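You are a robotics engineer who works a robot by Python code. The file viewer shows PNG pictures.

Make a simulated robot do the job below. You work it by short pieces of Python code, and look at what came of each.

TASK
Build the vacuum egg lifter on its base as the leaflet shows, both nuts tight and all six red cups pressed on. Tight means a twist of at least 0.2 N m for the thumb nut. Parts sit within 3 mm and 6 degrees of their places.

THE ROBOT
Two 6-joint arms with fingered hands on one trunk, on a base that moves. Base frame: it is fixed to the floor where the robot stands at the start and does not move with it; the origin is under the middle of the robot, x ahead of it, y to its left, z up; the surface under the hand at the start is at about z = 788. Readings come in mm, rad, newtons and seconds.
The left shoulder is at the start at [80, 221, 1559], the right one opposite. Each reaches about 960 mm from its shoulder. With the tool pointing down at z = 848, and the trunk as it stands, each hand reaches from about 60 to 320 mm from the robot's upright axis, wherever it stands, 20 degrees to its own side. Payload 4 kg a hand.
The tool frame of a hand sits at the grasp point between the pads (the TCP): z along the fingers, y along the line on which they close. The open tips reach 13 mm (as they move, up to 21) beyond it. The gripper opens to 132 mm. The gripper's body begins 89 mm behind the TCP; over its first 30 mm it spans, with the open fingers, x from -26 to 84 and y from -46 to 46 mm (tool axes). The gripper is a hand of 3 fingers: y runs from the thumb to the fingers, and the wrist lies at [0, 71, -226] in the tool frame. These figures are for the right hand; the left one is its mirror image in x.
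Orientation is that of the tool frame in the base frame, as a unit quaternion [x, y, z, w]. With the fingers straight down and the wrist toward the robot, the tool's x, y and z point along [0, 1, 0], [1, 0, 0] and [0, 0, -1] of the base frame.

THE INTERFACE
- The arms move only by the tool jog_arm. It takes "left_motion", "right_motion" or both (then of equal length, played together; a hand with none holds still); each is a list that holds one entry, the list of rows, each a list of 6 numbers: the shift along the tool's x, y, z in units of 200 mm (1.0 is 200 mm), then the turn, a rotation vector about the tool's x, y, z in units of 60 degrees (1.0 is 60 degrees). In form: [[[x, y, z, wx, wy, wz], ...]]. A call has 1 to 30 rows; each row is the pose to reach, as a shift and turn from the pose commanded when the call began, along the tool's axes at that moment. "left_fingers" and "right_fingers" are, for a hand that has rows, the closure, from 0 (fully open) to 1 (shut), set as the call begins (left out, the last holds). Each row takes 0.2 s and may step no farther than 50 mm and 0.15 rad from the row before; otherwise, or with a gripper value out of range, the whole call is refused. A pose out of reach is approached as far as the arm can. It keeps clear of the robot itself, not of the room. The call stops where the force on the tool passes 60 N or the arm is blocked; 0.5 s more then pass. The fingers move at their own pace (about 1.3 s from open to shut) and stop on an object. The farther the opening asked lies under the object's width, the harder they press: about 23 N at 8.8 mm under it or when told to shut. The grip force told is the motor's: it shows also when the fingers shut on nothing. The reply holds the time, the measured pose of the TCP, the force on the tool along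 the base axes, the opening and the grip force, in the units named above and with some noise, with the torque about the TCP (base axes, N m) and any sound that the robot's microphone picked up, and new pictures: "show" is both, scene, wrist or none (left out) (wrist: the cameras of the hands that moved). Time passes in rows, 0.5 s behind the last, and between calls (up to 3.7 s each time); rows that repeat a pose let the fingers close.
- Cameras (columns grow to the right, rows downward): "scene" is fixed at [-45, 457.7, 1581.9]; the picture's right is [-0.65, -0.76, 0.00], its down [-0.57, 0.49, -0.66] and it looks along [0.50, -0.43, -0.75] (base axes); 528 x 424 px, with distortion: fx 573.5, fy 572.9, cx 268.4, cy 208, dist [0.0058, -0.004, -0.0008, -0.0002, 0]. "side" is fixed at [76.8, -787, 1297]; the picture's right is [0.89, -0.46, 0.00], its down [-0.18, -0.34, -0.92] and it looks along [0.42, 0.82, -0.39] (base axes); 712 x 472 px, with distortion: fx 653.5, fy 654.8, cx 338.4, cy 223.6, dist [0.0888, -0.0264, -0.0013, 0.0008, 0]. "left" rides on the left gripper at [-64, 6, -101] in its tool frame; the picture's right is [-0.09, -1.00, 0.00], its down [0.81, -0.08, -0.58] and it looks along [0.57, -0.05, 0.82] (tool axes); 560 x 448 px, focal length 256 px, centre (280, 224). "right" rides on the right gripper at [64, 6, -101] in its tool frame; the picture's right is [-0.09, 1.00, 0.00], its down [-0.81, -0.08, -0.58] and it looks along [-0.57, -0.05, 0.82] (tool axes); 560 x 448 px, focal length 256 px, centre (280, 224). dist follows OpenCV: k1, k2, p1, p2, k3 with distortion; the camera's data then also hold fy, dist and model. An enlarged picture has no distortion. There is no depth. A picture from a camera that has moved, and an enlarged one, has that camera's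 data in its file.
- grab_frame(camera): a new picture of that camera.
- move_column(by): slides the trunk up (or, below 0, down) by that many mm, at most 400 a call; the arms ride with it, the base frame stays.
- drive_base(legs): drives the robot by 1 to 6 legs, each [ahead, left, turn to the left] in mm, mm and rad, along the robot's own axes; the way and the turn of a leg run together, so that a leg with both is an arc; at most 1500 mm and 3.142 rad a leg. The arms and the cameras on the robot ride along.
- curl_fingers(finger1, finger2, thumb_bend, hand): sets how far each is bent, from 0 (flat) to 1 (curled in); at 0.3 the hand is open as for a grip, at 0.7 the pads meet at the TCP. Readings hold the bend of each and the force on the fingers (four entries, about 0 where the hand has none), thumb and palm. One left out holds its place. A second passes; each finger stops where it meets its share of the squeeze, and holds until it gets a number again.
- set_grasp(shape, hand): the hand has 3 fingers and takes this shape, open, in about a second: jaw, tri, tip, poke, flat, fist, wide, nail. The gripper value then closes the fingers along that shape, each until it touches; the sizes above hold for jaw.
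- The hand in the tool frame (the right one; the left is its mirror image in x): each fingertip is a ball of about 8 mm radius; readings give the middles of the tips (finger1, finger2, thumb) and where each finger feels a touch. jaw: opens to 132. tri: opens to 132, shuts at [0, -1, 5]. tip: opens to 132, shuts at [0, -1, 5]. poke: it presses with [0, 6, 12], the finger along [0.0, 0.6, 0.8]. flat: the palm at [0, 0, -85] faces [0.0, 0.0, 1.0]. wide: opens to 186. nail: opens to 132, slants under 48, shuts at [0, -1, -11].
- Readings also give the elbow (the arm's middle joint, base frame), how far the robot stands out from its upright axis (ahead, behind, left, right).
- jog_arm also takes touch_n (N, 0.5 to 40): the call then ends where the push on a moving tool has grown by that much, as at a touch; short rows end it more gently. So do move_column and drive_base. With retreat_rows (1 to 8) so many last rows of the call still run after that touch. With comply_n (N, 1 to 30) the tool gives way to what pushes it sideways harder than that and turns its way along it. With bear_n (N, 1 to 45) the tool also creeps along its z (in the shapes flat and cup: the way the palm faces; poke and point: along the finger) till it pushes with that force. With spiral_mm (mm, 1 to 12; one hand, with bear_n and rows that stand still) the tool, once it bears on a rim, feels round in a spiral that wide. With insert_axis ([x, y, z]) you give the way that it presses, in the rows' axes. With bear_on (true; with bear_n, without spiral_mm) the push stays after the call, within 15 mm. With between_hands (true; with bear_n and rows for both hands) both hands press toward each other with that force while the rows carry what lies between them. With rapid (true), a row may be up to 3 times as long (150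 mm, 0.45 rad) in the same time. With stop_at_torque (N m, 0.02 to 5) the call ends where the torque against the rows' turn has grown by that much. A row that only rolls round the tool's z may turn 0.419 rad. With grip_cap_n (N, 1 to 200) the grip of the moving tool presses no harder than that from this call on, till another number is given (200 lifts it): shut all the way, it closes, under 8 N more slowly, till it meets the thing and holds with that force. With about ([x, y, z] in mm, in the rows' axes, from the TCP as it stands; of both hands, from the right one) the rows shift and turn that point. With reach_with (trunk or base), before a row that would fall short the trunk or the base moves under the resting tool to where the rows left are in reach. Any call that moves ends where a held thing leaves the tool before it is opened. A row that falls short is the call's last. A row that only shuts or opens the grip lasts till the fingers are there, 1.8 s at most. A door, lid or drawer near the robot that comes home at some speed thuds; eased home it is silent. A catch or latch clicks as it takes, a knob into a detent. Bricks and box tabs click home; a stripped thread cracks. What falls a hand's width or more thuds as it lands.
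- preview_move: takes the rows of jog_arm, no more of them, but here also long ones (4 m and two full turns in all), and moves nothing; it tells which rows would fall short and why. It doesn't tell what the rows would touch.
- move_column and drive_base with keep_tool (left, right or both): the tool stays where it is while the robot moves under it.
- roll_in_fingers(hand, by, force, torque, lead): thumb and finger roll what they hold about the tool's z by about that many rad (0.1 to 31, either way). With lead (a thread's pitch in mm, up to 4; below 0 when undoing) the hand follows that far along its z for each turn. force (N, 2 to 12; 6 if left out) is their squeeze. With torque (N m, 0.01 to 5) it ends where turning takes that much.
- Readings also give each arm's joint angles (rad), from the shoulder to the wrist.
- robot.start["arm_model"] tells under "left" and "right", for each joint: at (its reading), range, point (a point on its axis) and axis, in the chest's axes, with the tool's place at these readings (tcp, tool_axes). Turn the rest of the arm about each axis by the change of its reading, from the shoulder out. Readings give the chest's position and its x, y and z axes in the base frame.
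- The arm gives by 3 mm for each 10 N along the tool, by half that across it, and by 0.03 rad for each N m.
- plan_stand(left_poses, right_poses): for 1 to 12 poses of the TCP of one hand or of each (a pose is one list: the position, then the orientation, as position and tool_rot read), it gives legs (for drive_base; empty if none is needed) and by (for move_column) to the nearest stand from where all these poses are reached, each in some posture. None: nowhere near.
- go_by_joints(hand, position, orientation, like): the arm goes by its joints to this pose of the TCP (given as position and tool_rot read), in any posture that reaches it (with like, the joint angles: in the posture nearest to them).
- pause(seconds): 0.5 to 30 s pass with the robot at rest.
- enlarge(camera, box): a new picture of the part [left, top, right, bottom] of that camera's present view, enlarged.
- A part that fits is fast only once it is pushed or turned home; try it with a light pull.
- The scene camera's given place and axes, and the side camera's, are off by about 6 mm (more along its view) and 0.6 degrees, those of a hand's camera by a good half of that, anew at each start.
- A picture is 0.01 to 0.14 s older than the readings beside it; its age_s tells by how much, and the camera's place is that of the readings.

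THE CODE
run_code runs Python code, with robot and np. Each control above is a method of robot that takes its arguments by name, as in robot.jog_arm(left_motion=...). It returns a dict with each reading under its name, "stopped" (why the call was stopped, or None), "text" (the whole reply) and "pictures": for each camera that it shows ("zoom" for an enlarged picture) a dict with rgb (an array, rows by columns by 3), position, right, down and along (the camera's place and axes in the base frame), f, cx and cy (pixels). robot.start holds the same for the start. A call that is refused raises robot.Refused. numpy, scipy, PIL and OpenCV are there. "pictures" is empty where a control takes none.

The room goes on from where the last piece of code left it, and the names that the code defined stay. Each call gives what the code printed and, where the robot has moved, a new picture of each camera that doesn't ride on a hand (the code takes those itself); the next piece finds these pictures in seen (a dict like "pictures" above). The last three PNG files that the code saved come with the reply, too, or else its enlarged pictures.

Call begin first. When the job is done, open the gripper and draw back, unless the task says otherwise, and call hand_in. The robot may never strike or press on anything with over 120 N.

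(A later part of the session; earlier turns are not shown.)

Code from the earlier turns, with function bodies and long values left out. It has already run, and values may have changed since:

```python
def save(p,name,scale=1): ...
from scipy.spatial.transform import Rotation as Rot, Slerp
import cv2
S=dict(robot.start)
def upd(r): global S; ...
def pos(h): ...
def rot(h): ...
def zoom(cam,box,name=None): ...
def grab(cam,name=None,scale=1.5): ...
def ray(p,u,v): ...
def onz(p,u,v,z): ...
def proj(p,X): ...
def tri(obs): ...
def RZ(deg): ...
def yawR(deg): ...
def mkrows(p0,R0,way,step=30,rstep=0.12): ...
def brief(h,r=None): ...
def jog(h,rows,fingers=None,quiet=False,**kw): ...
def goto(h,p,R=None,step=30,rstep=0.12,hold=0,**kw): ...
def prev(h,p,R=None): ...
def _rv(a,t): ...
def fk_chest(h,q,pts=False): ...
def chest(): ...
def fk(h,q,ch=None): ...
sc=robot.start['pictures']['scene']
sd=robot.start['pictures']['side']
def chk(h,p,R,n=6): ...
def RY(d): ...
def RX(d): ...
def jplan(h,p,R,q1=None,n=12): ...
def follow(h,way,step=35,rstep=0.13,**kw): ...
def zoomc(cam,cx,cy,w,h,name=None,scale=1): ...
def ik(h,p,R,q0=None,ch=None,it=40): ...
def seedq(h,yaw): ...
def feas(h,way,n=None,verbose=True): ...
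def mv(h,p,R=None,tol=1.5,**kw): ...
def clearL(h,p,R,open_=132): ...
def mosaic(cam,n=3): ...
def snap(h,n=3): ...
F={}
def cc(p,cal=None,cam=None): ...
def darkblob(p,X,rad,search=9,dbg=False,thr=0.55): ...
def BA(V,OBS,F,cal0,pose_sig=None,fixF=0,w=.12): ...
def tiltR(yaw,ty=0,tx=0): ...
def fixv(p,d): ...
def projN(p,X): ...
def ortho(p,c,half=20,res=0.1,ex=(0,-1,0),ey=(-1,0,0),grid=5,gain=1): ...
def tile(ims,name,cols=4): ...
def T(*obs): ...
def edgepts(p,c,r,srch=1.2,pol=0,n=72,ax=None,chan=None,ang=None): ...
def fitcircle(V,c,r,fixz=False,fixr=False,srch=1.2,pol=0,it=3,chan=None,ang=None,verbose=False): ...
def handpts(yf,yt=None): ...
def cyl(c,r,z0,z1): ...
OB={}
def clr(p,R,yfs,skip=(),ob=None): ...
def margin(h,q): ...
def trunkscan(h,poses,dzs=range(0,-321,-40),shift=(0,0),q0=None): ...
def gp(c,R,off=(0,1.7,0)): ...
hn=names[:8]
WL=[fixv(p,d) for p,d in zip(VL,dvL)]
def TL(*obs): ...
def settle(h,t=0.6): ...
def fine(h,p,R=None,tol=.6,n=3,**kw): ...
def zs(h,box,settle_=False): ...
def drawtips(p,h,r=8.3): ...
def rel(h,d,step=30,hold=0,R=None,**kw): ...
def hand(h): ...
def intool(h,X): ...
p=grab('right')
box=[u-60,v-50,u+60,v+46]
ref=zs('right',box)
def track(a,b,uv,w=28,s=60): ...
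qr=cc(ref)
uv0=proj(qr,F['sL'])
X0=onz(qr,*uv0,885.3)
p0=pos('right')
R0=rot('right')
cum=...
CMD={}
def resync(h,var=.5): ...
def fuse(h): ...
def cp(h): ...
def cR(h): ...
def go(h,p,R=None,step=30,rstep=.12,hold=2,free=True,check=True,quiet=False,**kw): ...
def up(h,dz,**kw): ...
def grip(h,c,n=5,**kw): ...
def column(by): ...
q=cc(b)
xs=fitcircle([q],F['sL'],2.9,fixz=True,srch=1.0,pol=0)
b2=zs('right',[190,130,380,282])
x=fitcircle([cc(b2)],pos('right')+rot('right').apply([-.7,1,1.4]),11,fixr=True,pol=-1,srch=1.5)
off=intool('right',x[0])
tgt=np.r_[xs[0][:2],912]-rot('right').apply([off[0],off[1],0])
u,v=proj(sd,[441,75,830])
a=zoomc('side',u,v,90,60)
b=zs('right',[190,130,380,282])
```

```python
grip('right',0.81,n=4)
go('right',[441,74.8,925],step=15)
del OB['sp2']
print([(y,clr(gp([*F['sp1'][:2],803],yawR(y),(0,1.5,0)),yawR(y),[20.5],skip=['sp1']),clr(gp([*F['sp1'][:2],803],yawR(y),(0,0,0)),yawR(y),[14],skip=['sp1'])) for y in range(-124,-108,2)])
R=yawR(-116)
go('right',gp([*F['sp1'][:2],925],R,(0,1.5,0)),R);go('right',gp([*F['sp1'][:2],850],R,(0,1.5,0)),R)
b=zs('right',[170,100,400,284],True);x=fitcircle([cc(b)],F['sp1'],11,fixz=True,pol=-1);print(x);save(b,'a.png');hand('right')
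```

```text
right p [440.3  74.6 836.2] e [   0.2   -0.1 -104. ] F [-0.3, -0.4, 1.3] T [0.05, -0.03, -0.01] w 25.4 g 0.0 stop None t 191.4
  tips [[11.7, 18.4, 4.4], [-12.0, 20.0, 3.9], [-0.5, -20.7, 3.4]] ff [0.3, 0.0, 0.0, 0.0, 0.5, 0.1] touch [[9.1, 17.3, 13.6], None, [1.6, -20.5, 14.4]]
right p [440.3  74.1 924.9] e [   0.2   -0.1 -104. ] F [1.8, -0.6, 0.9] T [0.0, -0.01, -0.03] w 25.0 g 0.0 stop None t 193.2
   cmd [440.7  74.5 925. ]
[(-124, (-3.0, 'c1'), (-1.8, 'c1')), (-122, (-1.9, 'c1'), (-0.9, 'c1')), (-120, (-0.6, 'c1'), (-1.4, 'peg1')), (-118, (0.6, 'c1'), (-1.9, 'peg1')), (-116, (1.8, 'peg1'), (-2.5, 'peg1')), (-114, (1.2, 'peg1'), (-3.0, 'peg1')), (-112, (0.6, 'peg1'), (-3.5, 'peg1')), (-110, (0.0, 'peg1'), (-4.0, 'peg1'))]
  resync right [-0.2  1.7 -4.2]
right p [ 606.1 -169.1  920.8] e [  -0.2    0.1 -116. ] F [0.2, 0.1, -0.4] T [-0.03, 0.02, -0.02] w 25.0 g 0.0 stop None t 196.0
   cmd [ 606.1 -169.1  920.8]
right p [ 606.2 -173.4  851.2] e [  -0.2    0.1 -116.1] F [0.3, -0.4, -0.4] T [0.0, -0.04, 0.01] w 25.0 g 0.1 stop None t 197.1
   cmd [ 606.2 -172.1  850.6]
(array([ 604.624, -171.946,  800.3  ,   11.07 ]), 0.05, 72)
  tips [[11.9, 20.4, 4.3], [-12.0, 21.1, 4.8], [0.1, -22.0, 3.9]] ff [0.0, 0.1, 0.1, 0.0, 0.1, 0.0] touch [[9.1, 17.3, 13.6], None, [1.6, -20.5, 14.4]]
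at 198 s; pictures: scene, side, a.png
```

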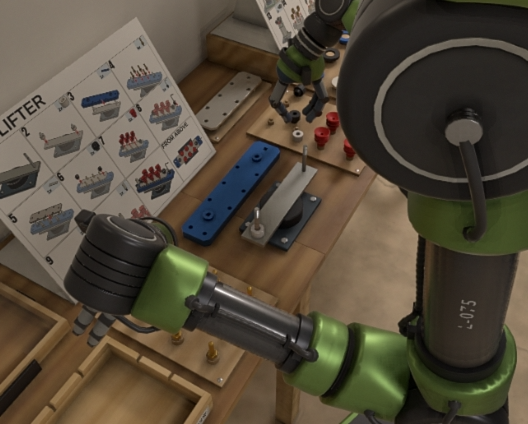

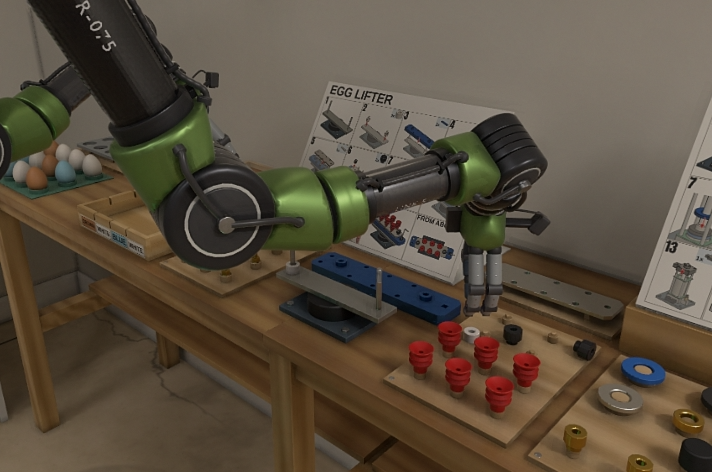

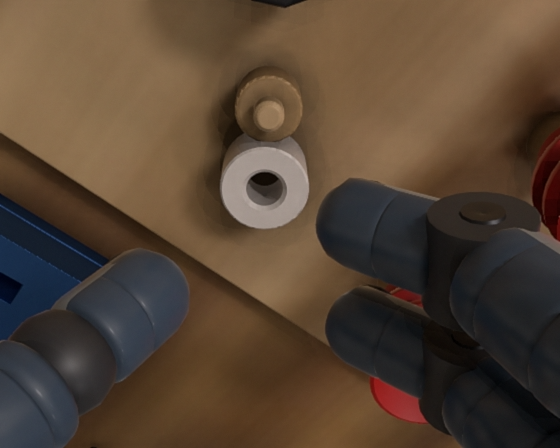

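```python
_fuse=fuse
def fuse(h):
    if np.linalg.norm(pos(h)-CMD[h]['last'])>40: settle(h,.6)
    _fuse(h)
def vsync(h,meas,mapped,k=None):
    c=CMD[h];true=pos(h)[:2]+np.array(mapped)[:2]-np.array(meas)[:2]
    k=max(.5,c['v']/(c['v']+.25)) if k is None else k
    print('  vsync',(true-c['p'][:2]).round(2));c['p'][:2]+=k*(true-c['p'][:2]);c['v']=min(c['v'],.15)
vsync('right',x[0],F['sp1'],.8)
R=yawR(-117);tp=gp([*F['sp1'][:2],822],R,(0,1.5,0))
go('right',tp,R)
b=zs('right',[170,100,400,284],True);x=fitcircle([cc(b)],F['sp1'],11,fixz=True,pol=-1);print(x,intool('right',x[0]));vsync('right',x[0],F['sp1'])
r=go('right',[*tp[:2],803.3],step=1.5,touch_n=2.5,hold=0);hand('right')
b=zs('right',[190,130,420,314],True);u,v=proj(sd,F['sp1']);a=zoomc('side',u,v,90,60);tile([a['rgb'],b['rgb']],'a.png')
x=fitcircle([cc(b)],F['sp1'],11,fixr=True,pol=-1);print(x,intool('right',x[0]))
```

```text
vsync [ 0.97 -1.47]
right p [ 604.5 -167.8  821.8] e [  -0.3   -0.1 -116.9] F [0.3, 0.5, 0.5] T [-0.01, -0.03, 0.04] w 25.0 g 0.0 stop None t 198.5
   cmd [ 605.9 -170.1  822. ]
(array([ 605.189, -171.879,  800.3  ,   11.003]), 0.02, 56) [ 2.72   3.114 21.289]
  vsync [-1.14  1.93]
right p [ 608.3 -171.3  803.6] e [  -0.3   -0.1 -117. ] F [-0.1, 0.2, -0.6] T [-0.02, -0.01, -0.02] w 25.0 g 0.1 stop None t 202.2
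   cmd [ 606.7 -170.9  803.4]
  tips [[11.9, 20.4, 4.3], [-12.0, 21.1, 4.8], [0.1, -22.0, 3.9]] ff [0.3, 0.0, 0.0, 0.1, 0.0, 0.0] touch [[9.1, 17.3, 13.6], None, [1.6, -20.5, 14.4]]
(array([ 606.251, -171.457,  800.259,   11.   ]), 0.05, 72) [-2.005  0.977  3.355]
at 203 s; pictures: scene, side, a.png
```

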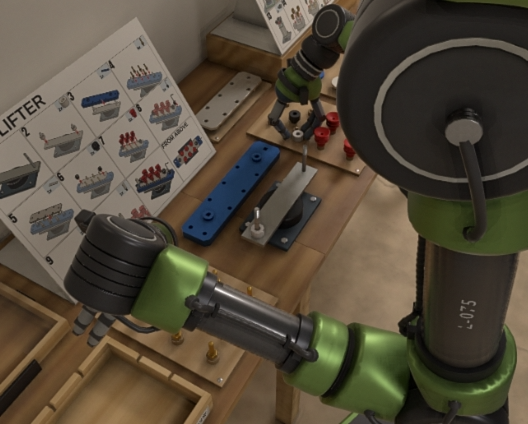

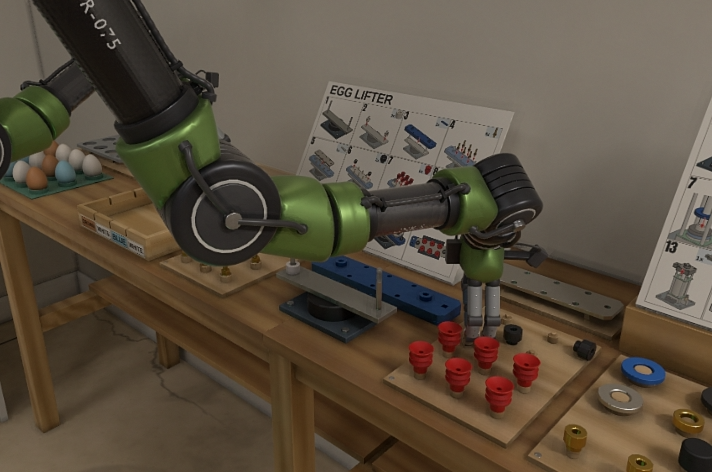

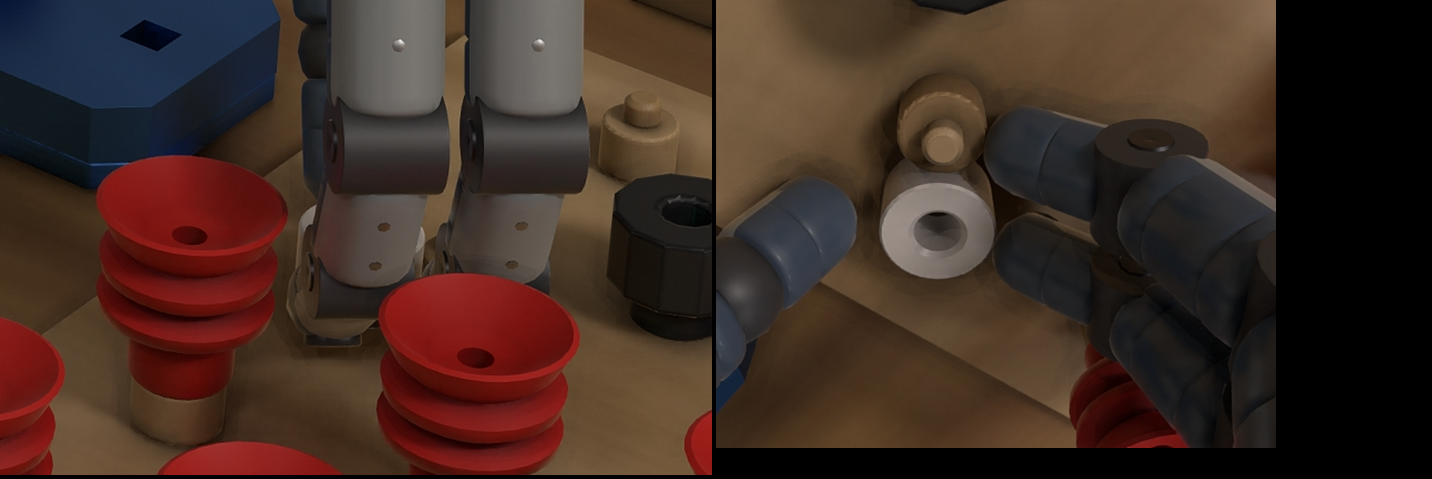

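```python
def nudge(h,d,**kw): return go(h,cp(h)+cR(h).apply(d),free=False,**kw)
nudge('right',[-1.8,0,0.6],touch_n=2.5)
b=zs('right',[190,130,420,314],True);x=fitcircle([cc(b)],F['sp1'],11,fixr=True,pol=-1);print(x,intool('right',x[0]))
grip('right',1.0,n=6,grip_cap_n=8)
up('right',25,step=5);hand('right')
b=zs('right',[190,130,380,282],True);x=fitcircle([cc(b)],pos('right')+rot('right').apply([-.7,1,2]),11,fixr=True,pol=-1,srch=2);off=intool('right',x[0]);print('spacer',off,x)
u,v=proj(sd,pos('right'));a=zoomc('side',u,v,90,60);tile([a['rgb'],b['rgb']],'a.png')
```

```text
right p [ 607.8 -171.3  803.2] e [  -0.3   -0.1 -117. ] F [1.3, 0.6, 0.1] T [-0.02, 0.02, 0.01] w 25.1 g 0.1 stop None t 203.6
   cmd [ 605.1 -170.1  802.8]
(array([ 606.015, -171.381,  801.213,   11.   ]), 0.04, 71) [-1.632  0.924  1.898]
right p [ 605.5 -171.3  803.5] e [  -0.3   -0.1 -117.1] F [-2.8, -1.9, 0.6] T [-0.03, 0.02, -0.02] w 14.8 g 8.1 stop None t 206.1
  tips [[12.0, 17.2, 5.0], [-12.3, 15.7, 5.4], [0.2, -12.6, 2.6]] ff [3.0, 4.4, 0.0, 0.0, 5.2, 0.0] touch [[13.8, 12.0, 5.3], [-6.9, 12.2, 5.0], [-0.6, -5.9, 4.8]]
right p [ 605.5 -171.2  829.9] e [  -0.3   -0.1 -117. ] F [0.0, 0.5, 1.0] T [-0.05, -0.01, 0.02] w 14.9 g 5.6 stop None t 207.6
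   cmd [ 605.2 -170.3  828.2]
  tips [[12.1, 15.8, 4.8], [-12.3, 15.7, 5.4], [-0.1, -13.1, 3.6]] ff [0.9, 3.1, 0.0, 0.1, 3.7, 0.1] touch [[6.5, 11.2, 4.0], [-6.2, 12.1, 4.3], [-0.5, -5.9, 3.8]]
spacer [-0.327  1.96   3.698] (array([ 604.299, -172.693,  826.407,   11.   ]), 0.12, 56)
at 208 s; pictures: scene, side, a.png
```

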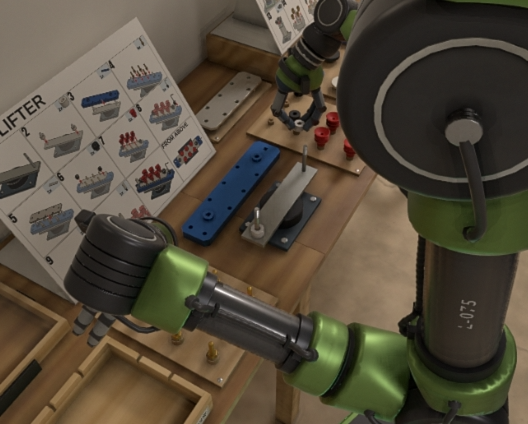

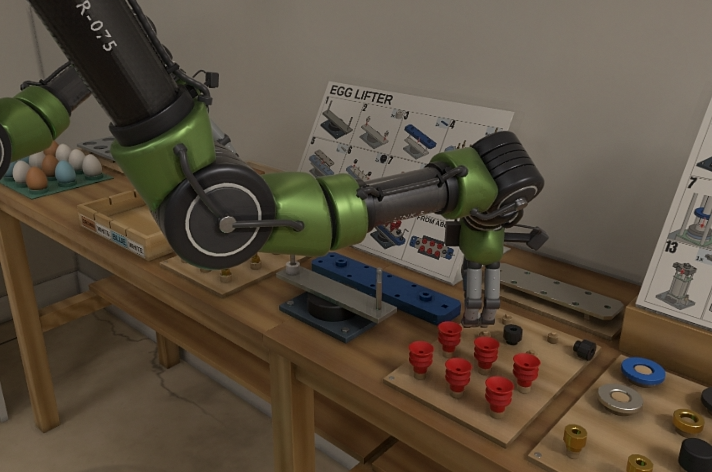

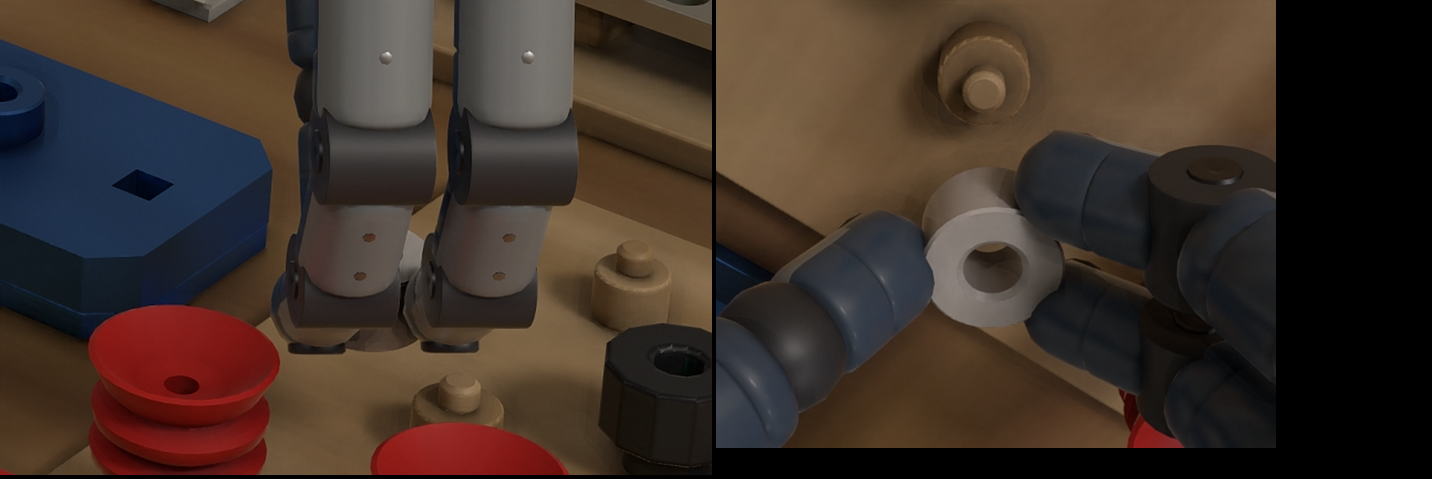

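```python
grip('right',1.0,n=3,grip_cap_n=8)
go('right',[600,-168,940],step=20);R=yawR(-110)
go('right',gp([*F['sR'][:2],938],R,(0,1.5,0)),R,step=20)
box=[200,110,350,230];ref=zs('right',box,True);qr=cc(ref);save(ref,'a.png')
xs=fitcircle([qr],F['sR'],3,fixz=True,srch=1.2);print('stud',xs,intool('right',xs[0]))
uv0=proj(qr,xs[0][:3]);X0=onz(qr,*uv0,885.5);p0=pos('right');R0=rot('right')
def rowsto(*pts): return [[*(np.array(d)/200),0,0,0] for d in pts]
for name,seq in [('up20,down',[rowsto((0,0,-20),(0,0,-20)),rowsto((0,0,20),(0,0,20))])]*3+[('up20,slowdown',[rowsto((0,0,-20),(0,0,-20)),rowsto(*[(0,0,i) for i in range(2,21,2)])])]*3+[('updown1call',[rowsto((0,0,-20),(0,0,-10),(0,0,0),(0,0,0))])]*2+[('x3,-3',[rowsto((3,0,0),(3,0,0)),rowsto((-3,0,0),(-3,0,0))])]*3:
    for rows in seq: jog('right',rows,quiet=True)
    b=zs('right',box,True);uv=track(ref,b,uv0,w=22);X=onz(qr,*uv,885.5)
    print(name,'read',R0.inv().apply(pos('right')-p0).round(1),'cam',(-R0.inv().apply(X-X0))[:2].round(2),((R0.inv()*rot('right')).as_rotvec()*1000).round(0))
```

```text
right p [ 605.5 -171.1  830. ] e [  -0.3   -0.1 -117. ] F [0.5, 0.8, 0.2] T [0.03, 0.01, -0.07] w 14.9 g 5.6 stop None t 208.9
  tips [[12.1, 15.8, 4.8], [-12.3, 15.7, 5.4], [-0.1, -13.1, 3.6]] ff [1.0, 3.2, 0.1, 0.0, 3.8, 0.1] touch [[7.3, 10.8, 3.7], [-6.8, 12.3, 5.0], [-1.0, -6.0, 3.4]]
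right p [ 600.1 -168.9  941.2] e [  -0.3   -0.1 -117. ] F [-0.1, -0.2, -0.6] T [0.01, 0.0, -0.02] w 15.5 g 5.7 stop None t 211.4
   cmd [ 600.  -168.2  940.3]
right p [501.1 -89.9 939.8] e [  -0.1    0.1 -110. ] F [0.2, -0.1, -0.5] T [0.03, 0.01, -0.01] w 15.2 g 5.3 stop None t 214.0
   cmd [501.9 -89.5 938.5]
stud (array([502.438, -90.86 , 885.454,   3.523]), 0.15, 68) [ 1.524  0.6   54.341]
up20,down read [0.5 1.1 1.1] cam [-0.22  0.07] [0. 0. 0.]
up20,down read [0.6 1.6 2. ] cam [-0.46  1.29] [0. 0. 0.]
up20,down read [2.7 0.4 2.7] cam [ 0.56 -0.05] [0. 0. 0.]
up20,slowdown read [ 0.3  0.2 -0.6] cam [-0.65  0.1 ] [0. 0. 0.]
up20,slowdown read [ 3.2 -1.4  2.2] cam [ 0.83 -0.7 ] [0. 0. 0.]
up20,slowdown read [ 3.  -0.6  0.5] cam [1.04 0.11] [-0. -2.  0.]
updown1call read [ 2.  -0.4 -0.4] cam [-0.12  0.22] [0. 0. 0.]
updown1call read [ 1.4 -0.2  2. ] cam [ 0.2  -0.19] [0. 0. 0.]
x3,-3 read [ 0.7 -0.6  0.9] cam [0.14 0.25] [0. 0. 0.]
x3,-3 read [ 1.1 -0.9  0.2] cam [ 0.12 -0.22] [0. 0. 0.]
x3,-3 read [ 1.1 -2.  -0.4] cam [-1.19 -0.92] [0. 0. 0.]
at 242 s; pictures: scene, side, a.png
```

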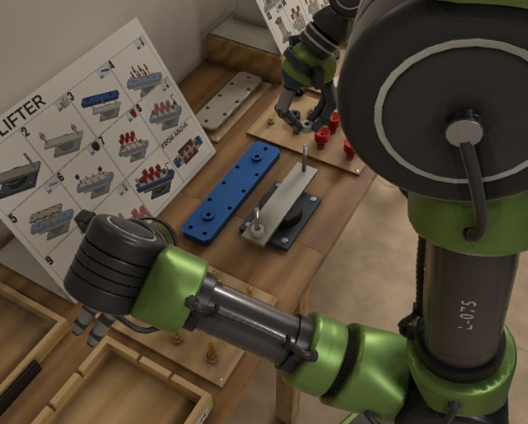

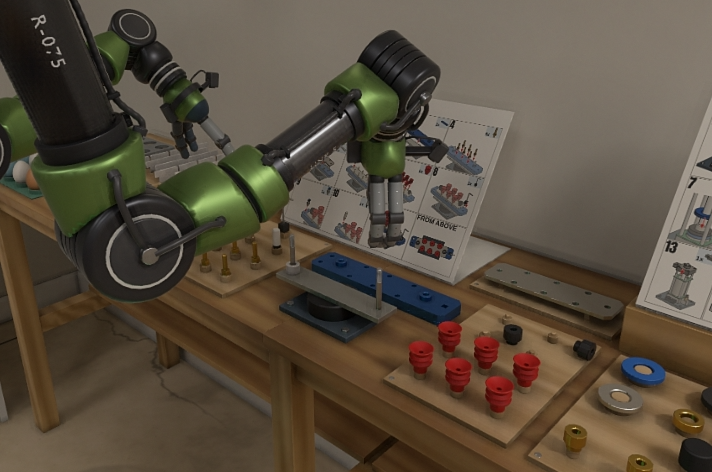

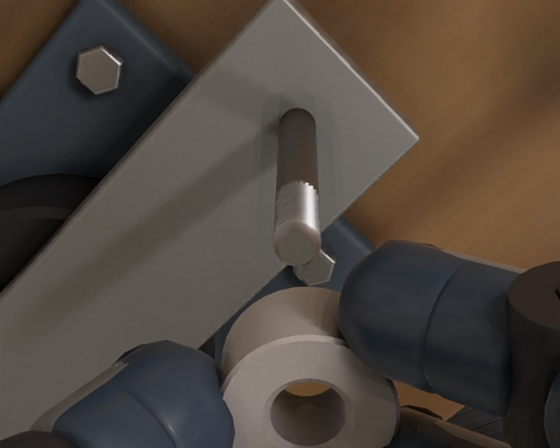

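```python
def vsync(h,meas,mapped,k=None):
    c=CMD[h];true=pos(h)[:2]+np.array(mapped)[:2]-np.array(meas)[:2]
    k=max(.35,c['v']/(c['v']+.4)) if k is None else k
    print('  vsync',(true-c['p'][:2]).round(2),round(k,2));c['p'][:2]+=k*(true-c['p'][:2]);c['v']=min(c['v']*(1-k),.15)
print(cp('right'))
b=zs('right',[190,130,380,282],True);x=fitcircle([cc(b)],pos('right')+rot('right').apply([-.3,2,3.5]),11,fixr=True,pol=-1,srch=2);off=intool('right',x[0]);print('spacer',off)
tgt=np.r_[F['sR'][:2],912]-cR('right').apply([off[0],off[1],0])
go('right',tgt)
r=go('right',[*tgt[:2],885],step=2,touch_n=3,hold=0);hand('right')
u,v=proj(sd,F['sR']);a=zoomc('side',u,v,90,60);b=zs('right',[190,130,380,282]);tile([a['rgb'],b['rgb']],'a.png')
```

```text
[501.921 -89.465 938.526]
spacer [-0.977  1.836  3.431]
right p [503.7 -88.5 912.7] e [  -0.2    0.1 -110. ] F [-0.4, 0.0, -0.5] T [0.01, 0.0, 0.0] w 13.6 g 4.6 stop None t 243.1
   cmd [503.4 -89.1 912.2]
right p [504.4 -88.7 899.5] e [  -0.2   -0.  -110. ] F [-2.2, -0.8, 0.3] T [0.01, -0.03, 0.01] w 13.7 g 5.9 stop stopped in row 9 (right hand): the force on the tool changed by as much as was asked; the commanded pose now lies on the row's line, as far along as the tool got t 245.4
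   cmd [503.3 -89.2 899.5]
  tips [[12.5, 16.0, 4.8], [-12.5, 15.7, 5.0], [-0.2, -12.9, 3.5]] ff [1.3, 5.0, 0.0, 0.0, 3.8, 0.1] touch [[6.2, 11.0, 3.9], [-7.1, 10.9, 4.5], [-0.2, -5.8, 3.7]]
at 245 s; pictures: scene, side, a.png
```

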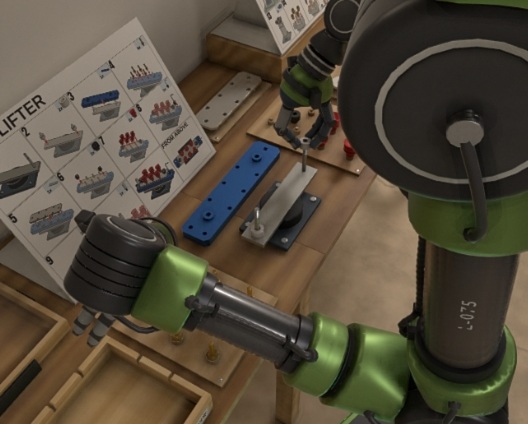

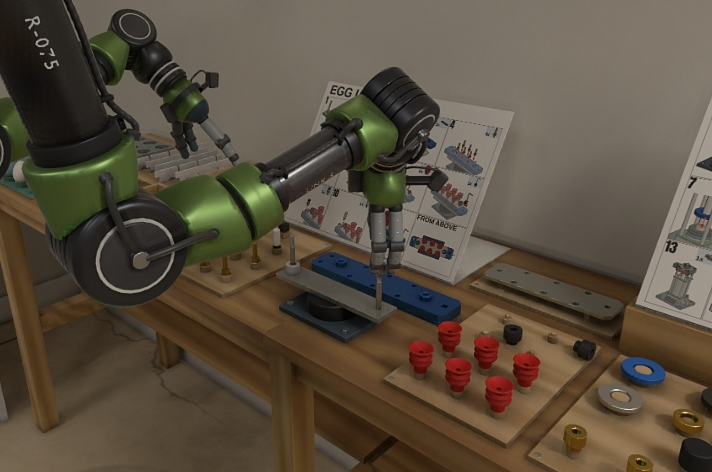

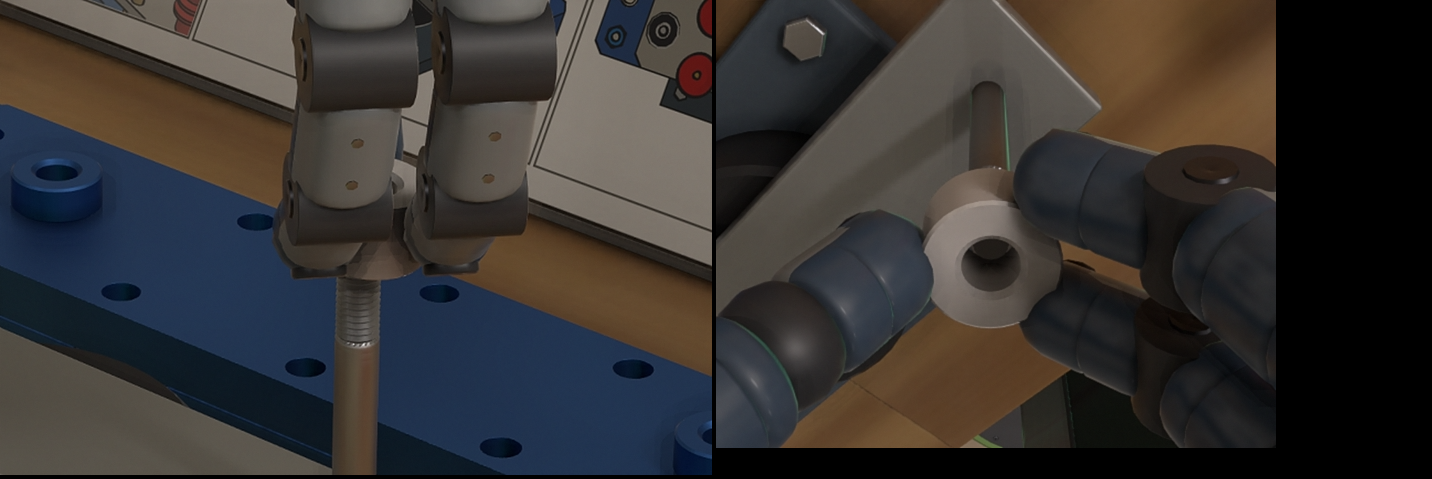

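```python
r=go('right',[502.0,-89.5,897.5],step=1,hold=1,free=False)
r=go('right',[502.0,-89.5,880],step=2,touch_n=4,hold=0,free=False);hand('right')
if not r['stopped']:
    r=go('right',[502.0,-89.5,846],step=4,touch_n=4,hold=0,free=False)
if not r['stopped']:
    r=go('right',[502.0,-89.5,833],step=1.5,touch_n=3,hold=0,free=False)
u,v=proj(sd,[502,-90,835]);a=zoomc('side',u,v,90,60);b=zs('right',[190,130,380,282]);tile([a['rgb'],b['rgb']],'a.png')
```

```text
right p [503.2 -89.  897.9] e [  -0.2    0.1 -110. ] F [-0.4, 0.2, 0.6] T [-0.01, 0.0, -0.04] w 14.2 g 5.6 stop None t 246.9
   cmd [502.  -89.5 897.5]
right p [504.  -88.3 883.1] e [  -0.2    0.1 -110. ] F [-2.6, 1.7, -0.8] T [0.02, 0.0, -0.02] w 14.6 g 8.1 stop stopped in row 9 (right hand): the force on the tool changed by as much as was asked; the commanded pose now lies on the row's line, as far along as the tool got t 249.4
   cmd [502.  -89.5 883.1]
  tips [[11.7, 15.0, 4.6], [-12.0, 15.0, 4.2], [0.3, -14.9, 3.7]] ff [1.7, 5.3, 0.0, 0.0, 6.5, 0.1] touch [[7.1, 10.6, 3.3], [-7.6, 11.0, 5.0], [0.1, -7.2, 5.2]]
at 249 s; pictures: scene, side, a.png
```

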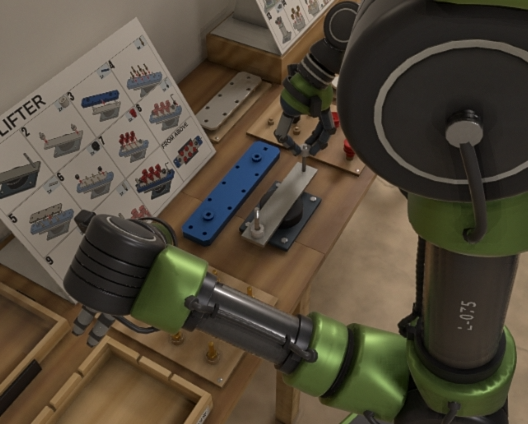

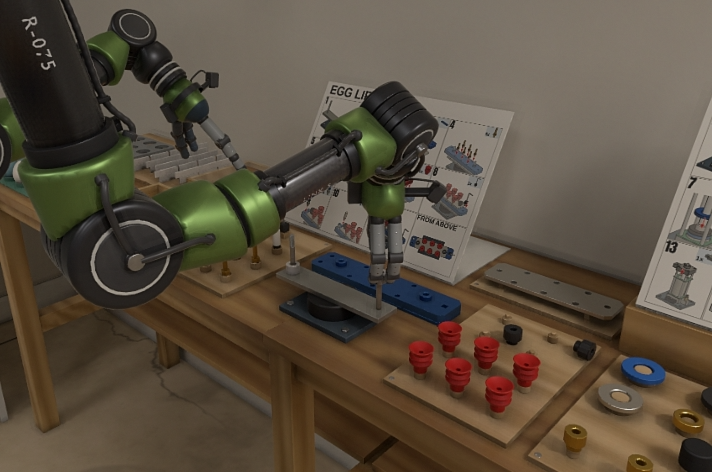

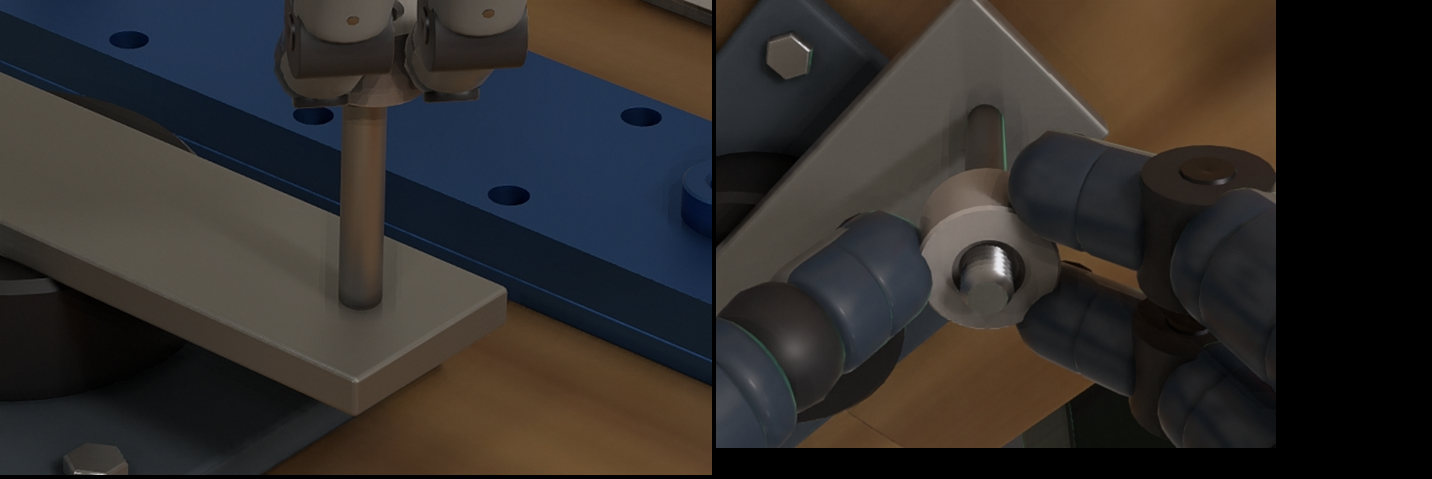

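```python
r=go('right',[500.9,-89.0,846],step=4,touch_n=7,hold=0,free=False)
if not r['stopped']:
    r=go('right',[500.9,-89.0,839],step=1.5,touch_n=4,hold=0,free=False)
    grip('right',0.81,n=4)
    go('right',[501.3,-89.3,930],step=15)
    del OB['sp1']
    u,v=proj(sd,[470,-10,835]);zoomc('side',u,v,150,100,'a.png',1.5)
```

```text
right p [499.7 -88.9 845.3] e [  -0.1    0.1 -110. ] F [0.7, 1.6, 1.3] T [0.01, -0.01, 0.03] w 14.8 g 6.0 stop None t 251.9
   cmd [500.9 -89.  846. ]
right p [499.9 -90.2 840.2] e [  -0.1    0.1 -110. ] F [1.8, 1.1, 1.1] T [-0.02, 0.01, 0.03] w 14.8 g 7.4 stop None t 253.4
   cmd [500.9 -89.  839. ]
right p [499.4 -90.6 840.1] e [  -0.1    0.1 -110. ] F [0.2, -0.4, 1.1] T [0.03, -0.01, 0.01] w 23.9 g 0.1 stop None t 255.2
  tips [[12.5, 20.6, 4.9], [-12.0, 19.9, 5.3], [0.1, -21.0, 4.0]] ff [0.0, 0.0, 0.0, 0.0, 0.0, 0.0] touch [[6.4, 11.2, 4.5], [-7.1, 10.1, 3.5], [0.1, -7.0, 3.9]]
right p [502.  -91.  931.6] e [  -0.1    0.1 -110. ] F [-0.1, -0.2, 0.0] T [0.0, -0.03, 0.0] w 23.9 g 0.0 stop None t 257.2
   cmd [501.6 -90.1 930.8]
at 257 s; pictures: scene, side, a.png
```

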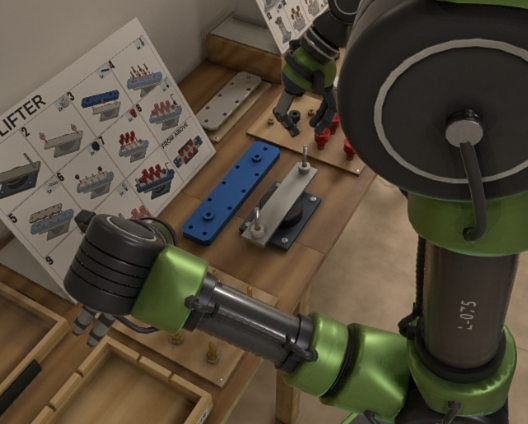

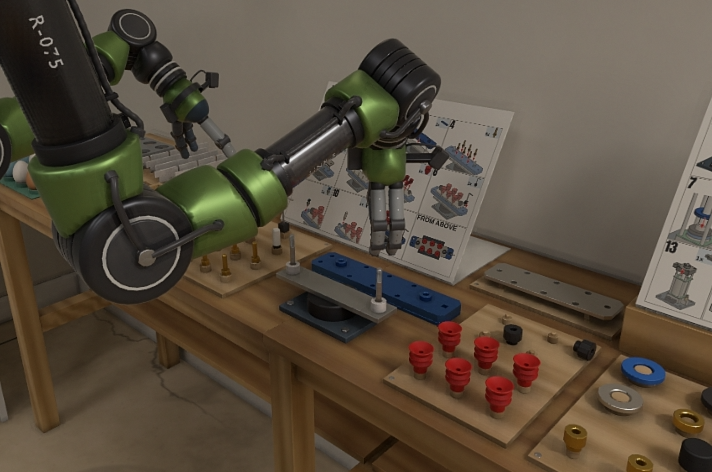

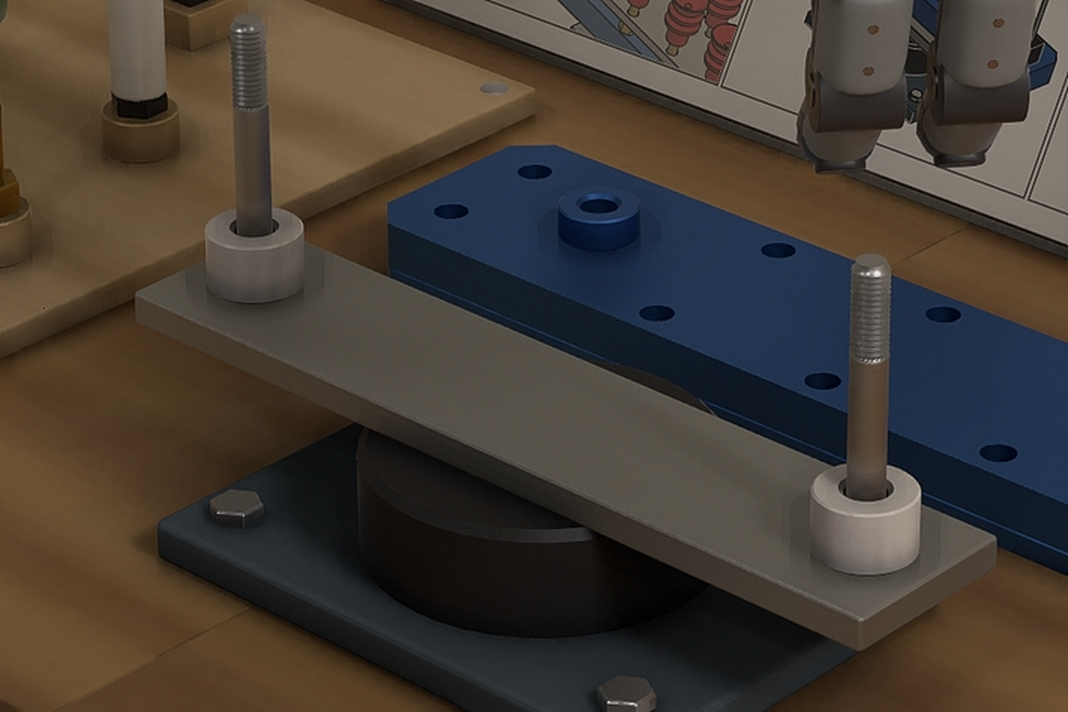

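```python
BC=(F['sL']+F['sR'])/2;ev=F['sL']-F['sR'];ev[2]=0;print(np.linalg.norm(ev));ev/=np.linalg.norm(ev);eu=np.array([ev[1],-ev[0],0]);TH=np.degrees(np.arctan2(eu[1],eu[0]));print(BC,TH)
barC=np.mean([F[n] for n in hn[:6]],0);d=(F['hNL']+F['hFL']-F['hNR']-F['hFR']);print(barC,np.degrees(np.arctan2(d[1],d[0]))-90)
Rb=yawR(TH-180)
P=[([*barC[:2],796],Rb),([*barC[:2],930],Rb),([*BC[:2],930],Rb),([*BC[:2],850],Rb)]
PP=[([789,-132,815],Rb),([789,-132,930],Rb)]
print('left');trunkscan('left',P,q0=[-.5,.1,0,1.3,-.5,-.9,-2.3])
for s in(0,80,150):
    print('right shift',s);trunkscan('right',P+PP,dzs=(-160,-240,-300),shift=(ev*s)[:2],q0=[-.2,.1,0,1.5,.2,-.9,2.7])
for z in(0,100,200,300): print(z,onz(sc,400,382,z).round(),onz(sc,470,420,z).round(),onz(sc,345,422,z).round())
print('leg',onz(sc,298,300,700).round(),onz(sc,416,186,0).round(),onz(sd,50,430,0).round(),onz(sd,285,365,700).round())
print('edge',onz(sc,326,253,780).round(),onz(sc,228,422,780).round())
```

```text
176.25169806595807
[471.316  -7.99  885.299] 20.201802677562455
[574.542  22.548 796.516] 20.305223314189703
left
0 [None, 0.9, 0.83, 0.87]
-40 [0.33, 0.82, 0.74, 0.93]
-80 [0.67, 0.76, 0.64, 0.83]
-120 [0.87, 0.69, 0.54, 0.74]
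-160 [0.85, 0.59, 0.45, 0.64]
-200 [0.78, 0.5, 0.35, 0.54]
-240 [0.72, 0.41, 0.26, 0.45]
-280 [0.62, 0.32, 0.17, 0.35]
-320 [0.53, 0.23, 0.08, 0.26]
right shift 0
-160 [None, None, None, None, None, 0.2]
-240 [None, None, None, None, 0.25, 0.14]
-300 [None, None, None, None, 0.18, 0.11]
right shift 80
-160 [None, None, None, None, None, None]
-240 [None, None, None, None, None, 0.3]
-300 [None, None, None, None, 0.25, 0.25]
right shift 150
-160 [0.12, 0.05, 0.08, 0.12, None, None]
-240 [0.08, 0.03, 0.04, 0.08, None, None]
-300 [0.05, 0.01, 0.01, 0.05, None, 0.31]
0 [ 260. -308.    0.] [  60. -370.    0.] [ 282. -102.    0.]
100 [ 241. -259.  100.] [  54. -318.  100.] [261. -67. 100.]
200 [ 222. -211.  200.] [  47. -265.  200.] [241. -32. 200.]
300 [ 202. -163.  300.] [  40. -213.  300.] [220.   4. 300.]
leg [347.  51. 700.] [ 742. -960.    0.] [ 48. 969.   0.] [396.   9. 700.]
edge [351. -14. 780.] [228. 299. 780.]
at 257 s; pictures: none, as the robot has not moved
```

```python
go('right',[560,-290,960],yawR(-115))
print(ortho(WL[3],barC,150,.3).shape);tile([ortho(WL[3],barC,150,.2,ex=-ev,ey=-eu,grid=10)[500:1000]],'a.png')
tl=[470,120,980];q1,e=ik('left',tl,Rb,[-.5,.1,0,1.3,-.5,-.9,-2.3]);print(q1,e)
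way,q1,e=jplan('left',tl,Rb,q1,n=24)
for w in way[::2]: print(w[0].round(0),(w[0]+w[1].apply([0,82,13])).round(0),(w[0]+w[1].apply([0,-84,13])).round(0),clearL('left',*w))
```

```text
right p [ 560.7 -290.9  958. ] e [  -0.     0.1 -115. ] F [0.7, 0.1, 0.0] T [-0.02, -0.01, 0.01] w 23.9 g 0.1 stop None t 260.0
   cmd [ 560.3 -290.4  959.1]
(1000, 1000, 3)
[-0.366  0.014  0.     2.135 -0.436 -1.586 -2.558] 0.012828450808235884
[419. 336. 954.] [407. 418. 951.] [444. 257. 934.] 155
[455. 334. 968.] [466. 414. 986.] [461. 258. 931.] 127
[489. 318. 985.] [ 518.  385. 1023.] [479. 253. 931.] 115
[ 516.  289. 1001.] [ 558.  334. 1056.] [495. 244. 932.] 110
[ 533.  251. 1012.] [ 581.  268. 1078.] [508. 230. 934.] 118
[ 540.  209. 1017.] [ 584.  196. 1086.] [519. 215. 935.] 130
[ 537.  169. 1014.] [ 568.  128. 1080.] [526. 199. 935.] 130
[ 526.  136. 1006.] [ 537.   74. 1060.] [530. 184. 936.] 131
[510. 114. 994.] [ 497.   41. 1032.] [533. 172. 937.] 132
[493. 104. 982.] [ 457.   32. 1003.] [536. 163. 940.] 134
[479. 105. 975.] [422.  44. 979.] [540. 157. 947.] 136
[471. 114. 976.] [399.  73. 967.] [545. 152. 959.] 139
at 260 s; pictures: scene, side, a.png
```

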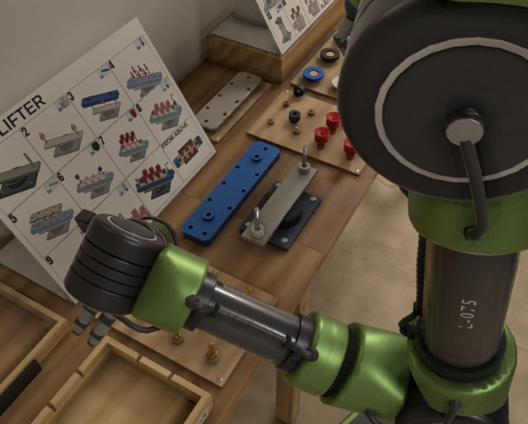

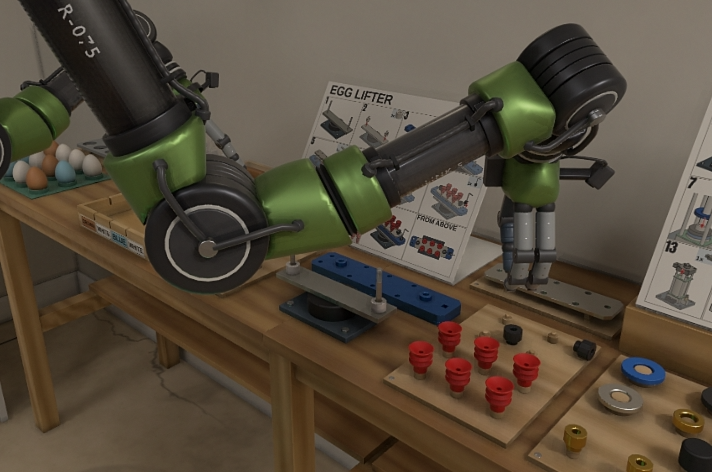

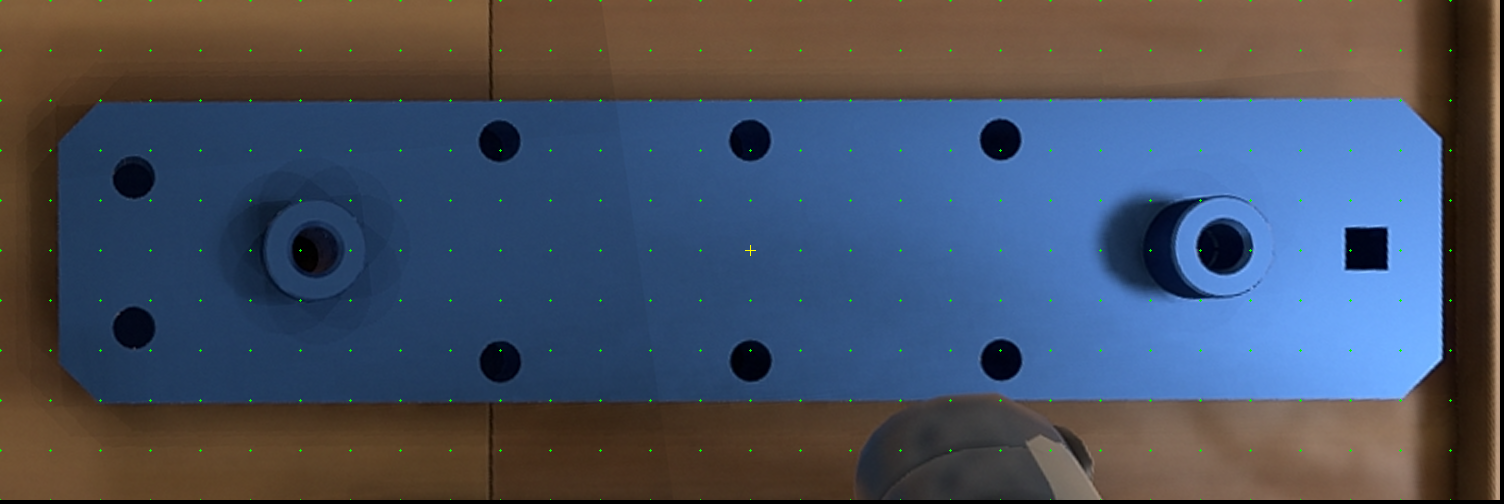

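```python
follow('left',way);settle('left');resync('left');print(S['left_joint angles'])
Rb=yawR(20.3-180)
go('left',[*barC[:2],930],Rb,fingers=1-70/132)
go('left',[*barC[:2],850],Rb)
b=snap('left',2);hand('left')
def holes(p,names_,r=4.15,z=None,srch=2):
    q=cc(p);out={}
    for n in names_:
        X=F[n].copy()
        if z is not None: X[2]=z
        uv=proj(q,X)
        if not(10<uv[0]<p['rgb'].shape[1]-10 and 10<uv[1]<p['rgb'].shape[0]-10): continue
        x=fitcircle([q],X,r,fixz=True,srch=srch,pol=1)
        if x and x[2]>55 and abs(x[0][3]-r)<.45: out[n]=x[0]
    return out
H=holes(b,hn)
for n in H: print(n,(H[n][:3]-F[n]).round(2),H[n][3].round(2))
save(b,'a.png',.8)
```

```text
left p [ 523.6  136.  1004.9] e [ 34.4 -48.4 -87. ] F [0.6, -0.2, 0.6] T [0.01, -0.01, 0.01] w 131.7 g 0.0 stop None t 266.8
left p [470.7 120.7 982.1] e [  -0.    -0.2 -159.6] F [-0.4, 0.1, -0.8] T [-0.02, -0.02, -0.02] w 131.7 g 0.1 stop None t 271.0
[-0.368, 0.005, 0.0, 2.157, -0.438, -1.599, -2.559]
  resync left [ 1.6 -4.   1.3]
left p [576.1  18.5 931.3] e [  -0.    -0.2 -159.5] F [-0.5, -0.1, 0.1] T [0.0, 0.03, -0.01] w 69.3 g 0.0 stop None t 274.1
   cmd [576.1  18.5 931.3]
  resync left [-3.   2.7 -3.7]
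left p [571.5  25.2 846.3] e [  -0.    -0.2 -159.5] F [-0.2, -0.1, 0.1] T [0.0, -0.01, 0.0] w 69.3 g 0.0 stop None t 275.9
   cmd [571.5  25.2 846.3]
  tips [[-11.8, 42.7, 5.9], [12.2, 41.7, 5.3], [-0.2, -43.9, 3.4]] ff [0.0, 0.0, 0.0, 0.0, 0.0, 0.0] touch [None, [16.3, 81.4, 11.5], None]
hNR [-1.88  0.43  0.  ] 3.89
hNM [-1.82  0.22  0.  ] 3.97
hNL [-1.83 -0.02  0.  ] 4.08
hFR [-2.18  0.55  0.  ] 3.89
hFM [-2.03  0.31  0.  ] 3.99
hFL [-1.98  0.13  0.  ] 4.06
at 277 s; pictures: scene, side, a.png
```

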